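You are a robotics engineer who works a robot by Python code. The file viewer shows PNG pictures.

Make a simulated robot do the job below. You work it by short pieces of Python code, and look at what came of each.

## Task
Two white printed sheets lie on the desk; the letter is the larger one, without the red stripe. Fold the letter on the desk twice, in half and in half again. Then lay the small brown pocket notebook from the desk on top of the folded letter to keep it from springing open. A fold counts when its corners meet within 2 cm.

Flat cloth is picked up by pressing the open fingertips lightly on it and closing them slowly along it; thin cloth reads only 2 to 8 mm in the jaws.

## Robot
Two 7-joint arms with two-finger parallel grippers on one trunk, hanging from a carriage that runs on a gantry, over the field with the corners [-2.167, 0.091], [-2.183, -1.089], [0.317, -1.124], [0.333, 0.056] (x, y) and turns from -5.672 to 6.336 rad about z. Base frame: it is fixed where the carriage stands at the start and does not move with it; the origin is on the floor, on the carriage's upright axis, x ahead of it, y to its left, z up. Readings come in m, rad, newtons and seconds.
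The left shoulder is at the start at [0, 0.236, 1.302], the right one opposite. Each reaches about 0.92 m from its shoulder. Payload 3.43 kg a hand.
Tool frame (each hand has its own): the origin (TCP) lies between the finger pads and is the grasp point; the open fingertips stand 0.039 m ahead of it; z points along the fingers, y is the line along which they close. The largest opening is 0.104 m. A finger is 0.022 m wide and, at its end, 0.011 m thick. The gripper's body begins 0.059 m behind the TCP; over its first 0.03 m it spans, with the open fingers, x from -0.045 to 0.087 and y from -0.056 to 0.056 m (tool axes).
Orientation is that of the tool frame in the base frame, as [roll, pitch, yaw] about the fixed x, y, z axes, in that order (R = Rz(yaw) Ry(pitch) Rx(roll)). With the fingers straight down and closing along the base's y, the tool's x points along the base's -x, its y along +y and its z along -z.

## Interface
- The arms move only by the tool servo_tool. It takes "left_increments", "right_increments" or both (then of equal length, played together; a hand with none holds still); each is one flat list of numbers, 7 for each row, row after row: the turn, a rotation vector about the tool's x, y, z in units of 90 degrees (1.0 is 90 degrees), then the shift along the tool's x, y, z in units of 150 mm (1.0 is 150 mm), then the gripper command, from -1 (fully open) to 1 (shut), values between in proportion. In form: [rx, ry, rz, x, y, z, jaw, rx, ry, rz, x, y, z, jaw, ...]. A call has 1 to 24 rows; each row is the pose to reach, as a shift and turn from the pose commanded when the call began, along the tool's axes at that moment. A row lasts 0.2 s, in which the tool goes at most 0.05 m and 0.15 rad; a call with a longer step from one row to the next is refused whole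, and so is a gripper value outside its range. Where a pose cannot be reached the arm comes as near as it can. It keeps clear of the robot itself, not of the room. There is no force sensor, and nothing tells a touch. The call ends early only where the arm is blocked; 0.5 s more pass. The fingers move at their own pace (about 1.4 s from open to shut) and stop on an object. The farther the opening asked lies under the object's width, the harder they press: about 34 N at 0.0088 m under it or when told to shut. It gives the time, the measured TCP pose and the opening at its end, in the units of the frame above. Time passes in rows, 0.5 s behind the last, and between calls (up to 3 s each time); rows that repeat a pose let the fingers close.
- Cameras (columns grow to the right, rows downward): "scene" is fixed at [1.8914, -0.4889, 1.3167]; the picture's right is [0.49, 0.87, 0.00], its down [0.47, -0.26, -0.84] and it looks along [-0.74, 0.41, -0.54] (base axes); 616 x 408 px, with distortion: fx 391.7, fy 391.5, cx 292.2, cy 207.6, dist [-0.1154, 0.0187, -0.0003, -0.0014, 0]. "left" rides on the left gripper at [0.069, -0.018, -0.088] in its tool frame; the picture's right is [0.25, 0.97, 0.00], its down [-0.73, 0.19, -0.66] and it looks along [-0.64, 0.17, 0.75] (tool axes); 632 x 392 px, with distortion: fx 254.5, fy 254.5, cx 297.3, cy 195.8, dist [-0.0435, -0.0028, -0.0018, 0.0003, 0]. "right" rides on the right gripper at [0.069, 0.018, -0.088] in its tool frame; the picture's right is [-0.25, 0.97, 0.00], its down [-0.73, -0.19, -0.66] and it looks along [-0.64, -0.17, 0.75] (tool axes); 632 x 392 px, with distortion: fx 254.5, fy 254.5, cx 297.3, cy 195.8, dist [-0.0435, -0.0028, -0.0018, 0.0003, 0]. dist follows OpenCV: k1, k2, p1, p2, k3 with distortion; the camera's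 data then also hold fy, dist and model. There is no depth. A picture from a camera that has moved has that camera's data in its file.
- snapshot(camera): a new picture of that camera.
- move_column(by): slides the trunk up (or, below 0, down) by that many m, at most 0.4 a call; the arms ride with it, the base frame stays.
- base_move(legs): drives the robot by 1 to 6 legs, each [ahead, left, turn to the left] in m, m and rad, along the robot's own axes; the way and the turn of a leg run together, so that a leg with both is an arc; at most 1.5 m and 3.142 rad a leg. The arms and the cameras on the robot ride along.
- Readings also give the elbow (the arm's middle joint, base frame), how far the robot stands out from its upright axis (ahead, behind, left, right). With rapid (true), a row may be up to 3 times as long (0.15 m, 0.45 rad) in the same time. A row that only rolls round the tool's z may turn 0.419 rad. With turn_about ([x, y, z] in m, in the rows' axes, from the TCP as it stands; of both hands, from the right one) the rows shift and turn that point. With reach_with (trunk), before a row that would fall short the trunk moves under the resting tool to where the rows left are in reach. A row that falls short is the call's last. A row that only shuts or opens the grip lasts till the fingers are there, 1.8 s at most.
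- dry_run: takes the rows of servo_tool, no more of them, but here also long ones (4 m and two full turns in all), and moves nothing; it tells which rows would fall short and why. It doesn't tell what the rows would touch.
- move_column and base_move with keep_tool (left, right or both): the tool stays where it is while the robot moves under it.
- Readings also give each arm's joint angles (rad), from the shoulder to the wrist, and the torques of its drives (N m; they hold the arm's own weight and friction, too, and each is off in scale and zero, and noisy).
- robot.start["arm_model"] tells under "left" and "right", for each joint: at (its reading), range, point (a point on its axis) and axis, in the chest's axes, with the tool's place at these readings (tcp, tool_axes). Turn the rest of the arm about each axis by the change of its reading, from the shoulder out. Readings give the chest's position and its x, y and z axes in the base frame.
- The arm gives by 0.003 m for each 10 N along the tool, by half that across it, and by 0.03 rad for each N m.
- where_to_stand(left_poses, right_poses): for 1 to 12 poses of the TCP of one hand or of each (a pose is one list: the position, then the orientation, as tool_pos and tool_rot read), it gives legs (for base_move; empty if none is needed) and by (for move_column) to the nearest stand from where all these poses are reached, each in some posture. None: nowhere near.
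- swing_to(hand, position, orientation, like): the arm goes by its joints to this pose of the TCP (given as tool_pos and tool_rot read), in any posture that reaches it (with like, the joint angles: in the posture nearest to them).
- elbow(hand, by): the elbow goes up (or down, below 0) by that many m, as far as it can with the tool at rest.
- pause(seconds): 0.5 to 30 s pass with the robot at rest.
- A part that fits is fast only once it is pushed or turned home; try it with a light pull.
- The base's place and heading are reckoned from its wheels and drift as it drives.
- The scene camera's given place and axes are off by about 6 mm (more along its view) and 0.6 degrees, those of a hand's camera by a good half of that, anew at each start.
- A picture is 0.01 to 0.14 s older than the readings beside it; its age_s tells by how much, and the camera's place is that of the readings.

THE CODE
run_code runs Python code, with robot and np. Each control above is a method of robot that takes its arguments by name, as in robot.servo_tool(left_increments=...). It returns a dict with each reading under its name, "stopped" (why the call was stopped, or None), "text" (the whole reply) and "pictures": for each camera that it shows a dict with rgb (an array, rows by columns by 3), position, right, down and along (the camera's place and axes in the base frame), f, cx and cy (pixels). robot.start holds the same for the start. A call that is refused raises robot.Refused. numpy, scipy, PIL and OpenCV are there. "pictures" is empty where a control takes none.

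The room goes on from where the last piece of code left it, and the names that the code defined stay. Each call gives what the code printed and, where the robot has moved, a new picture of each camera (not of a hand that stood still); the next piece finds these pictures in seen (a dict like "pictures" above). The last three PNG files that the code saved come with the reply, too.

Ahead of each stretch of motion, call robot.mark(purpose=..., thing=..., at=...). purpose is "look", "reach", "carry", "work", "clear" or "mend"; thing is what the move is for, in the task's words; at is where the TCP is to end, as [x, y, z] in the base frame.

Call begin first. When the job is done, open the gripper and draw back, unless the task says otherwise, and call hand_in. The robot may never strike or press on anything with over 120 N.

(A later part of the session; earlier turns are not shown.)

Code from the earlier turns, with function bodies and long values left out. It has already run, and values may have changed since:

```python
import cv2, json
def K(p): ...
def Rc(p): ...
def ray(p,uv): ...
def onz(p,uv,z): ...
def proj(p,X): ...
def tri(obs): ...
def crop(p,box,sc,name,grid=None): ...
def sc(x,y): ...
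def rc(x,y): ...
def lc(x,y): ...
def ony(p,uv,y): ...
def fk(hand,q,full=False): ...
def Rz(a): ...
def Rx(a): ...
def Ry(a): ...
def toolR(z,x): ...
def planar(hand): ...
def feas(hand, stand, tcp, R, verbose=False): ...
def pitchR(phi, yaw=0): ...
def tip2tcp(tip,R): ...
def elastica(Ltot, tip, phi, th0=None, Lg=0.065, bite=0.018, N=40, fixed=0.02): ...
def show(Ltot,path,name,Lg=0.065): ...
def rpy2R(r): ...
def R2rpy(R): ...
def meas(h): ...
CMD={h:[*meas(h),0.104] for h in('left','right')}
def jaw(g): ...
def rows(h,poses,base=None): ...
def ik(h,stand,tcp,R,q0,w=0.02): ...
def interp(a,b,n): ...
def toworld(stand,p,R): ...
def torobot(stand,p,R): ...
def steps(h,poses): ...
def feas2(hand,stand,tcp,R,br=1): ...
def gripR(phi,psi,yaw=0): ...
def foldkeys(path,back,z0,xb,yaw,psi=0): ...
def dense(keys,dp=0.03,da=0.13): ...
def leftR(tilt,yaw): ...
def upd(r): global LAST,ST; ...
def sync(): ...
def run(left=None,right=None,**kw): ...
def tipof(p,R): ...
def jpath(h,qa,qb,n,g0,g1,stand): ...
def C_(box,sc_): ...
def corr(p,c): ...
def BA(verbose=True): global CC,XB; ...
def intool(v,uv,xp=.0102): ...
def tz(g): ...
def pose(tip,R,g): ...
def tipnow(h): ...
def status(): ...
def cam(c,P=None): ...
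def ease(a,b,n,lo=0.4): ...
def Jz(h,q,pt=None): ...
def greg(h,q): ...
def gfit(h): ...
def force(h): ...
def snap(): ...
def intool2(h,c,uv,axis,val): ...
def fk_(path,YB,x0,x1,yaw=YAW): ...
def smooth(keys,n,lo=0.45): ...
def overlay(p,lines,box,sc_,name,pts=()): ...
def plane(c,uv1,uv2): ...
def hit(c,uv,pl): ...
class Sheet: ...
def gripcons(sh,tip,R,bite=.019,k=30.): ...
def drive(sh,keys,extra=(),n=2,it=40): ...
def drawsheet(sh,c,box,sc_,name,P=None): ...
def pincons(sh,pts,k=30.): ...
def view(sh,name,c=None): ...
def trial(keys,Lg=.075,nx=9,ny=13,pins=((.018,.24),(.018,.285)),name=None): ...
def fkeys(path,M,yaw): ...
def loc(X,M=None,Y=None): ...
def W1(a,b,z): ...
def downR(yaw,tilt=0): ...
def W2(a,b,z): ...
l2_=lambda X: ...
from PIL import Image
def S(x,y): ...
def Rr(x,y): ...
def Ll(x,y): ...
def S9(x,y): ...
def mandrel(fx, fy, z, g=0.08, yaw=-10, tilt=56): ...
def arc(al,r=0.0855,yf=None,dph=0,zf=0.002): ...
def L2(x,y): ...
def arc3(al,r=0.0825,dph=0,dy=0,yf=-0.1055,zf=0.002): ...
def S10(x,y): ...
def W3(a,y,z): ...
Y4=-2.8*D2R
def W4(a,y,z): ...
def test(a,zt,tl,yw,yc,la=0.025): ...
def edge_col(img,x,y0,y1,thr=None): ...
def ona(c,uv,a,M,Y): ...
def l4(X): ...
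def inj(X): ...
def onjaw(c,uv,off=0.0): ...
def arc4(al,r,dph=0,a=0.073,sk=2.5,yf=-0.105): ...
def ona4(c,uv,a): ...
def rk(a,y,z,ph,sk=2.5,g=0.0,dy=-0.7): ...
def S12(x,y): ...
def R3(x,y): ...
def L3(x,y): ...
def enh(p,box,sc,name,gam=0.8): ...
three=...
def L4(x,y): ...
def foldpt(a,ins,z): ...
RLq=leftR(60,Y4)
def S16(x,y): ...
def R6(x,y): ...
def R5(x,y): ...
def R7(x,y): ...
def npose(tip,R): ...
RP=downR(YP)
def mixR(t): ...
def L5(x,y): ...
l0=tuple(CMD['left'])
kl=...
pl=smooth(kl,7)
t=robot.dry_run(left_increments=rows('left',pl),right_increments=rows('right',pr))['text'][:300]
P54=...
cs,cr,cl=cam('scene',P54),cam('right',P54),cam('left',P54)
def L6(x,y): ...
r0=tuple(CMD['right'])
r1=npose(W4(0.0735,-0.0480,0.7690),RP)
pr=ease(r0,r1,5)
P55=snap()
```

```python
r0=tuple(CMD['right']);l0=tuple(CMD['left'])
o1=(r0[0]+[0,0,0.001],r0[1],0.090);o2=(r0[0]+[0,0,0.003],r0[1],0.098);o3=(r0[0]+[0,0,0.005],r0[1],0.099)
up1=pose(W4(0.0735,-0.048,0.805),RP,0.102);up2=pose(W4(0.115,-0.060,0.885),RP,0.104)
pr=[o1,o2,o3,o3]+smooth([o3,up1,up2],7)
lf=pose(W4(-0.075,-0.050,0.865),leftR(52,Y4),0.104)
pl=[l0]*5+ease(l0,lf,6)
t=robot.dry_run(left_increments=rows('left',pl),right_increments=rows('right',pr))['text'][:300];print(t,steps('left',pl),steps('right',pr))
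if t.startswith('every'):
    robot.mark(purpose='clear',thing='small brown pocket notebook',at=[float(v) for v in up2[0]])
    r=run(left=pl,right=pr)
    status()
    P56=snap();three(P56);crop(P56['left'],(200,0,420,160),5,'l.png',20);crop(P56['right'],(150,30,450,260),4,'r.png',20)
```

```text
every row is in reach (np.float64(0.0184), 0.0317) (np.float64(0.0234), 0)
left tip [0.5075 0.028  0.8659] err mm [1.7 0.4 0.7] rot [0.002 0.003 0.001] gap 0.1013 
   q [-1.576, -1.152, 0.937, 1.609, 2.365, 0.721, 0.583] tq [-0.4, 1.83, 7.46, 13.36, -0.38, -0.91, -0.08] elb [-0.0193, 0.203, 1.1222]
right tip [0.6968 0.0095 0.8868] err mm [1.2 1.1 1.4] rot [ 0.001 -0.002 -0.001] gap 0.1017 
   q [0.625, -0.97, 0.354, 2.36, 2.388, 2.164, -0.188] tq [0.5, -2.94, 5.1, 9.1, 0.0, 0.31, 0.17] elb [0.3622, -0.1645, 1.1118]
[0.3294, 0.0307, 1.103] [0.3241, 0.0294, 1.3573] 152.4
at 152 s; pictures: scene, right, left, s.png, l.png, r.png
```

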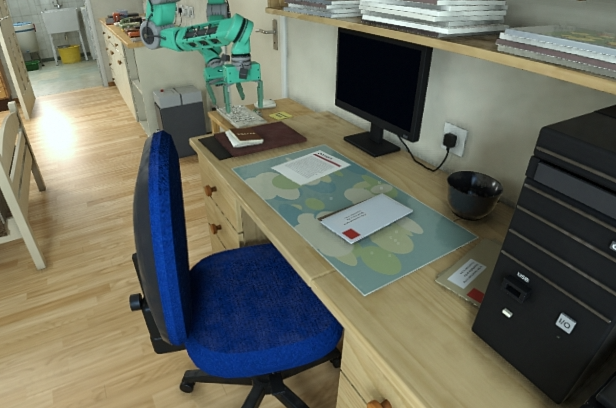

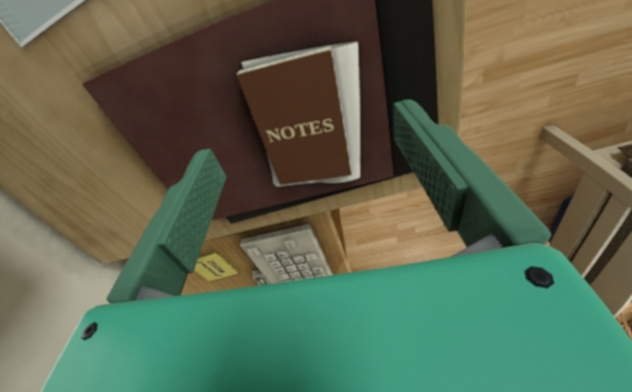

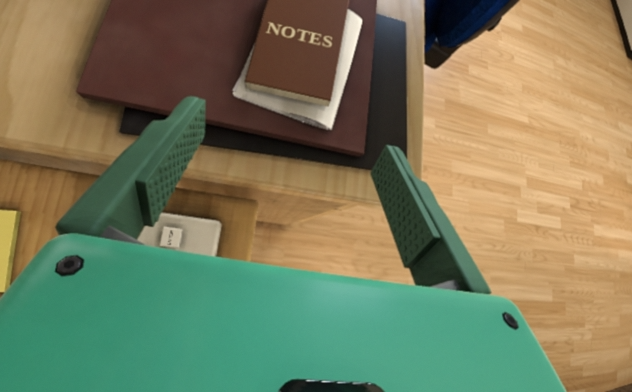

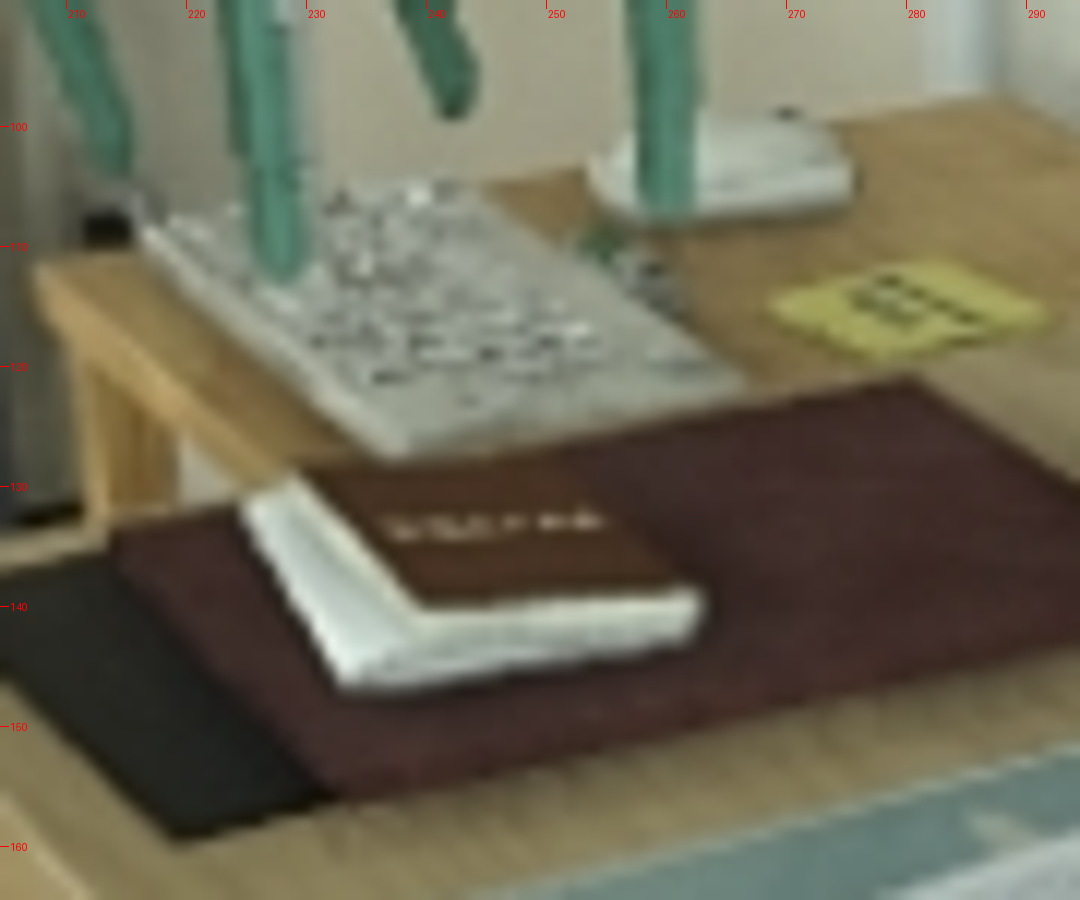

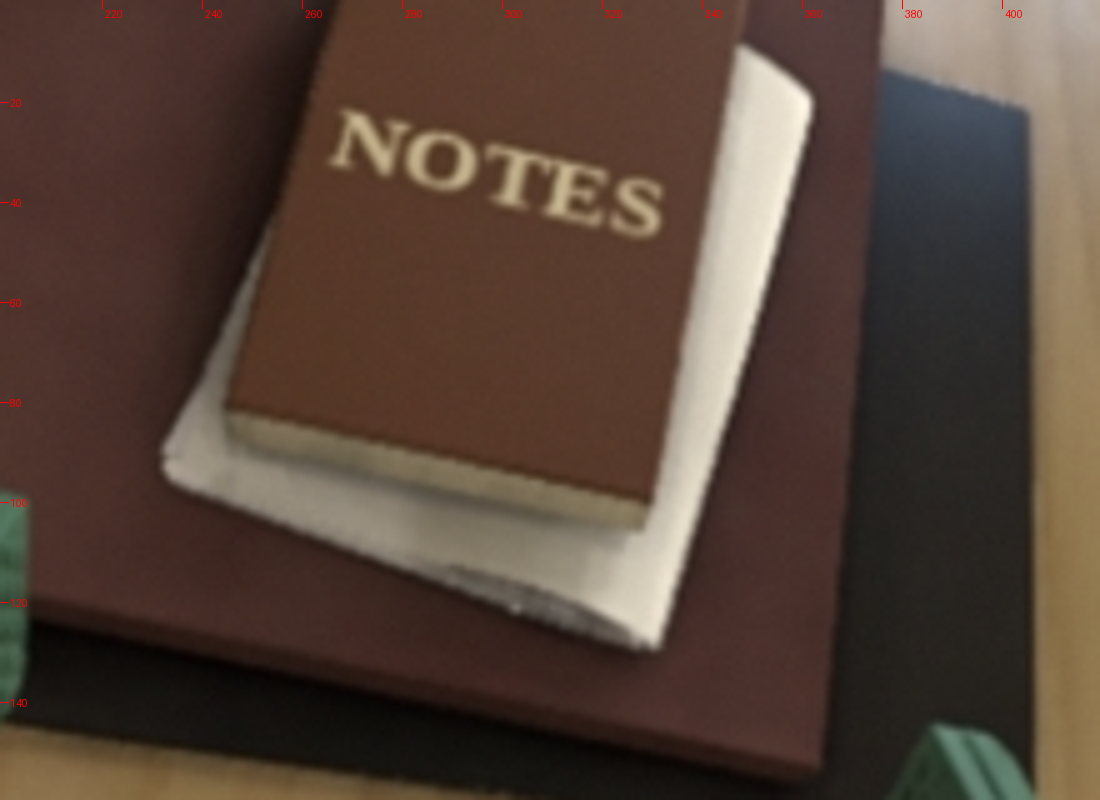

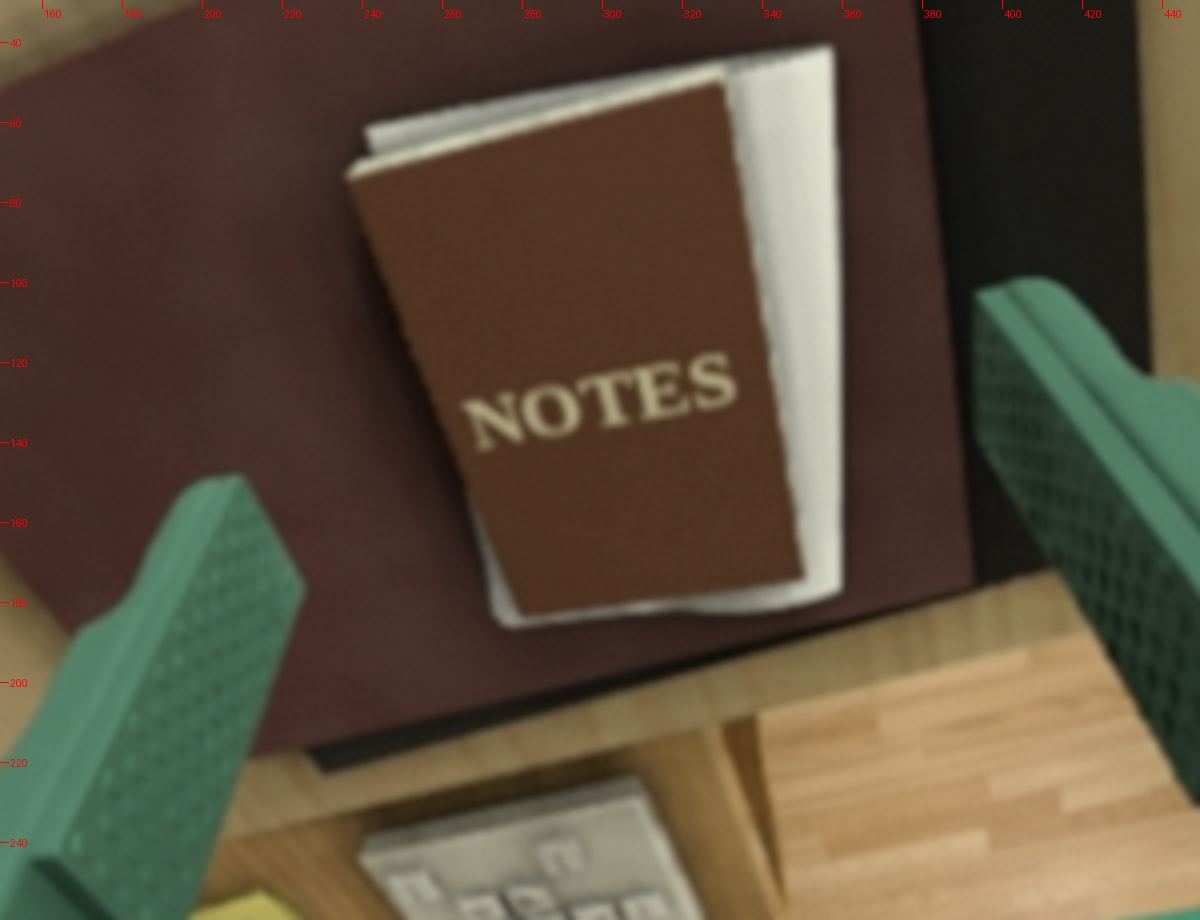

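```python
upd(robot.pause(seconds=5))
P57=snap()
cs,cr,cl=cam('scene',P57),cam('right',P57),cam('left',P57)
def shift(a,b,box):
    A=cv2.cvtColor(a[box[1]:box[3],box[0]:box[2]],cv2.COLOR_RGB2GRAY).astype(np.float32);B=cv2.cvtColor(b[box[1]:box[3],box[0]:box[2]],cv2.COLOR_RGB2GRAY).astype(np.float32)
    w=np.eye(2,3,dtype=np.float32);cv2.findTransformECC(A,B,w,cv2.MOTION_TRANSLATION);return w[:,2].round(2)
print('notebook drift px',shift(P56['right']['rgb'],P57['right']['rgb'],(255,90,345,170)),'desk',shift(P56['right']['rgb'],P57['right']['rgb'],(0,0,160,130)))
def L7(x,y): return (200+x/5-.5,y/5-.5)
def R8(x,y): return (150+x/4-.5,30+y/4-.5)
C={}
for n,o in dict(open_corners=[(cl,L7(162,465)),(cr,R8(502,627))],fold_open=[(cl,L7(662,648)),(cr,R8(842,593))],fold_crease=[(cl,L7(813,97)),(cr,R8(834,45))],crease_corners=[(cr,R8(364,127)),(cs,S12(694,632))]).items():
    C[n],e=tri(o);print(n,l4(C[n]),e)
k=['open_corners','fold_open','fold_crease','crease_corners'];print('sides',[round(float(np.linalg.norm(C[a]-C[b])),3) for a,b in zip(k,k[1:]+k[:1])])
s0=robot.start['pictures']['scene']['rgb'];s1=P57['scene']['rgb']
Image.fromarray(np.vstack([s0[90:310,170:540],s1[90:310,170:540]])).resize((370*3,440*3),Image.BICUBIC).save('s.png')
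crop(P57['left'],(222,70,272,110),18,'l.png',5);crop(P57['right'],(226,45,276,85),18,'r.png',5)
```

```text
notebook drift px [ 0.19 -0.09] desk [-0.01 -0.  ]
open_corners [1.1 6.4 1.6] [0.0, 0.0]
fold_open [-13.2 -97.3   5.6] [0.0004, 0.0004]
fold_crease [ 132.3 -115.6    5.2] [0.0008, 0.0008]
crease_corners [146.  -13.4   3.1] [0.0005, 0.0005]
sides [0.105, 0.147, 0.103, 0.146]
at 157 s; pictures: scene, s.png, l.png, r.png
```

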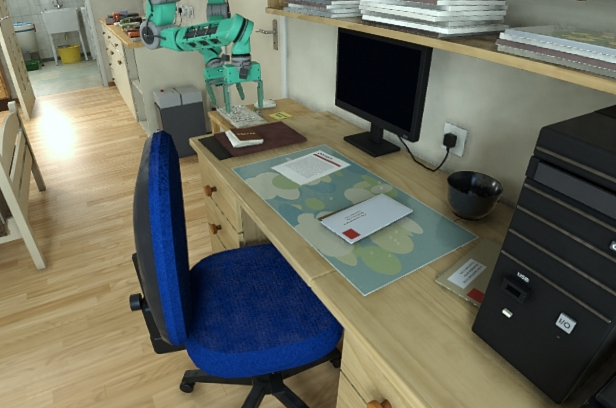

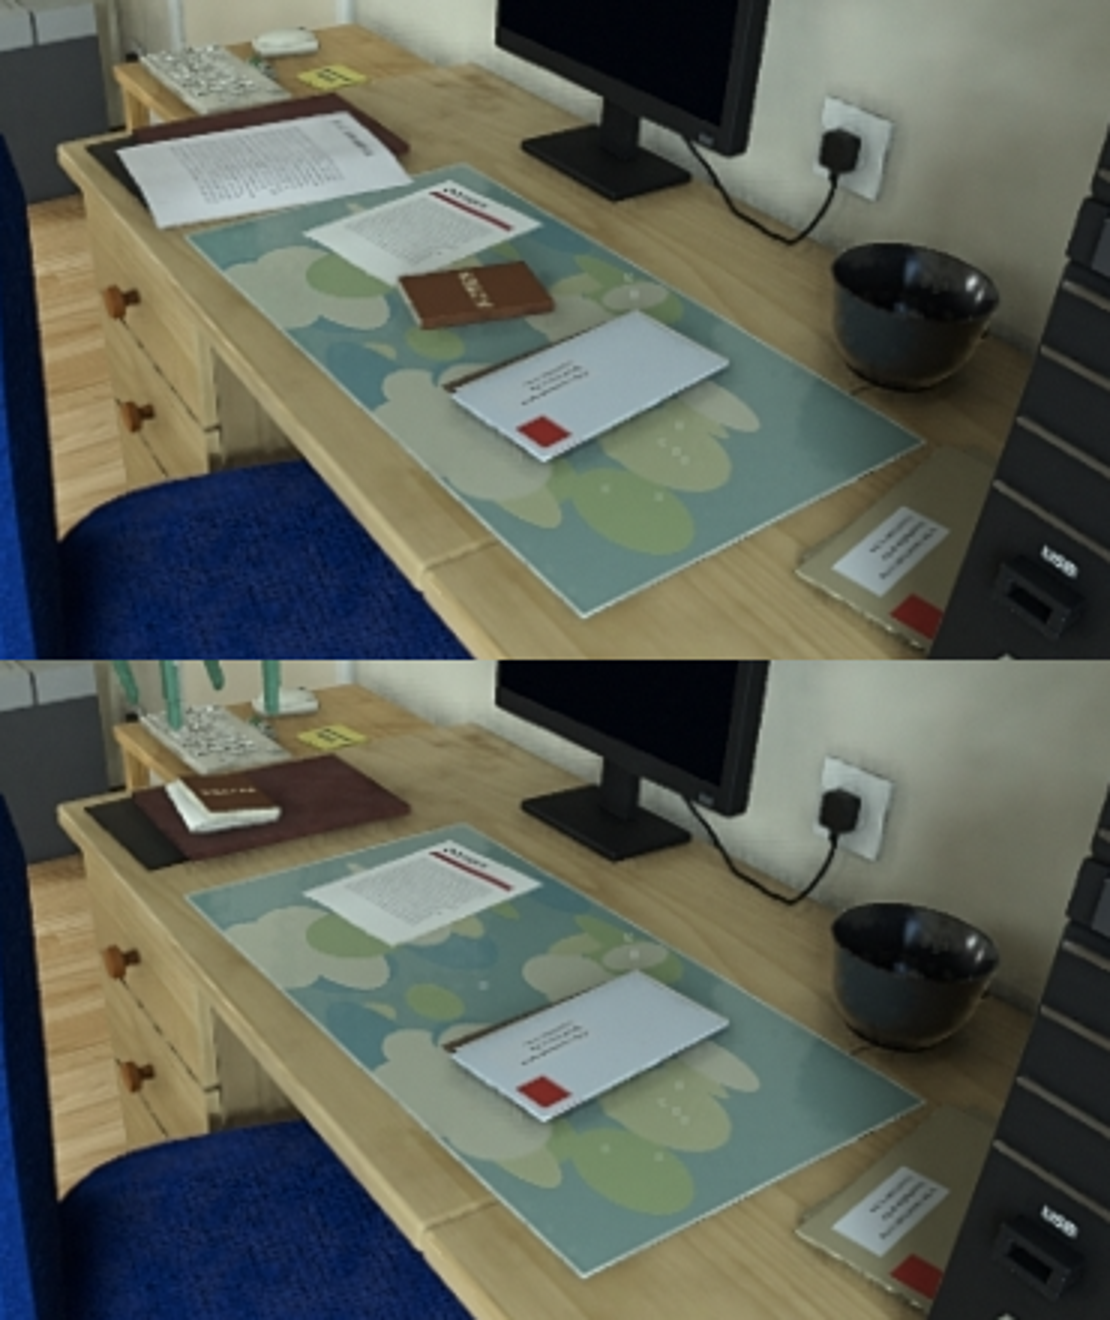

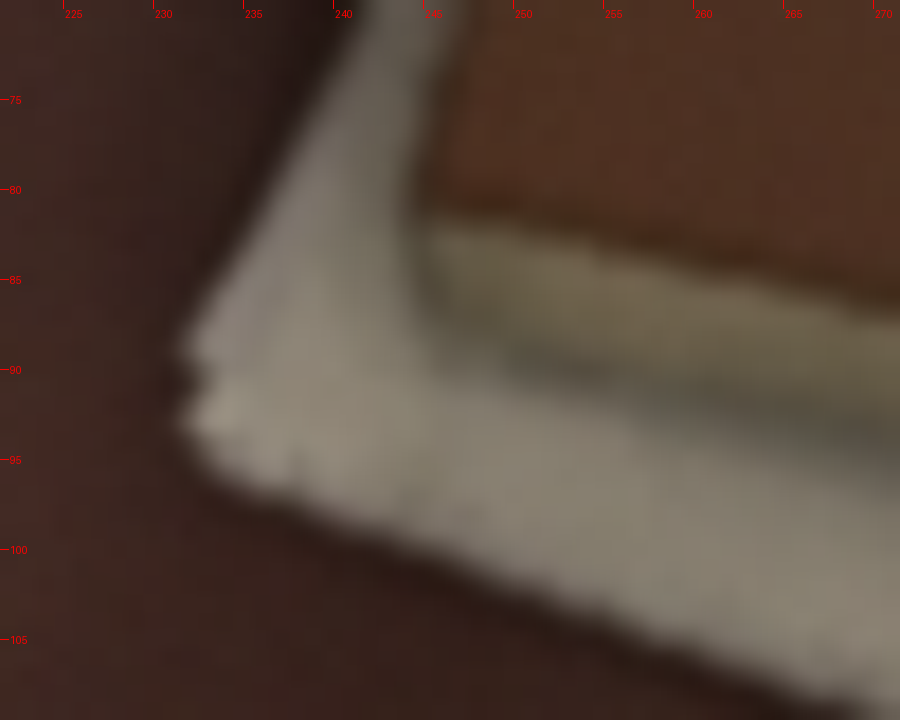

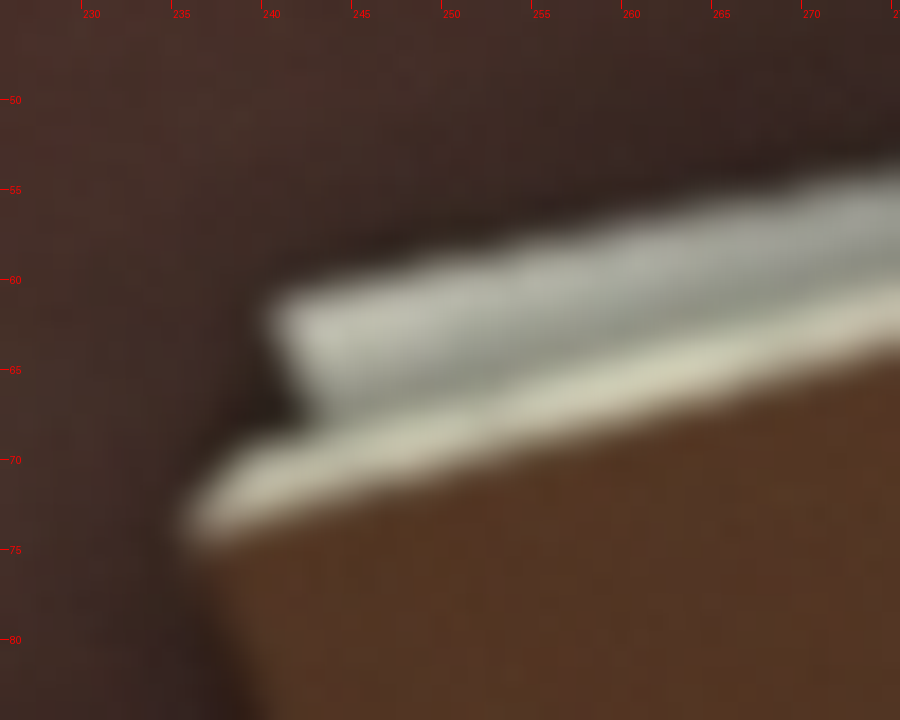

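Request:
hand_in()

```text
Handed in.
```

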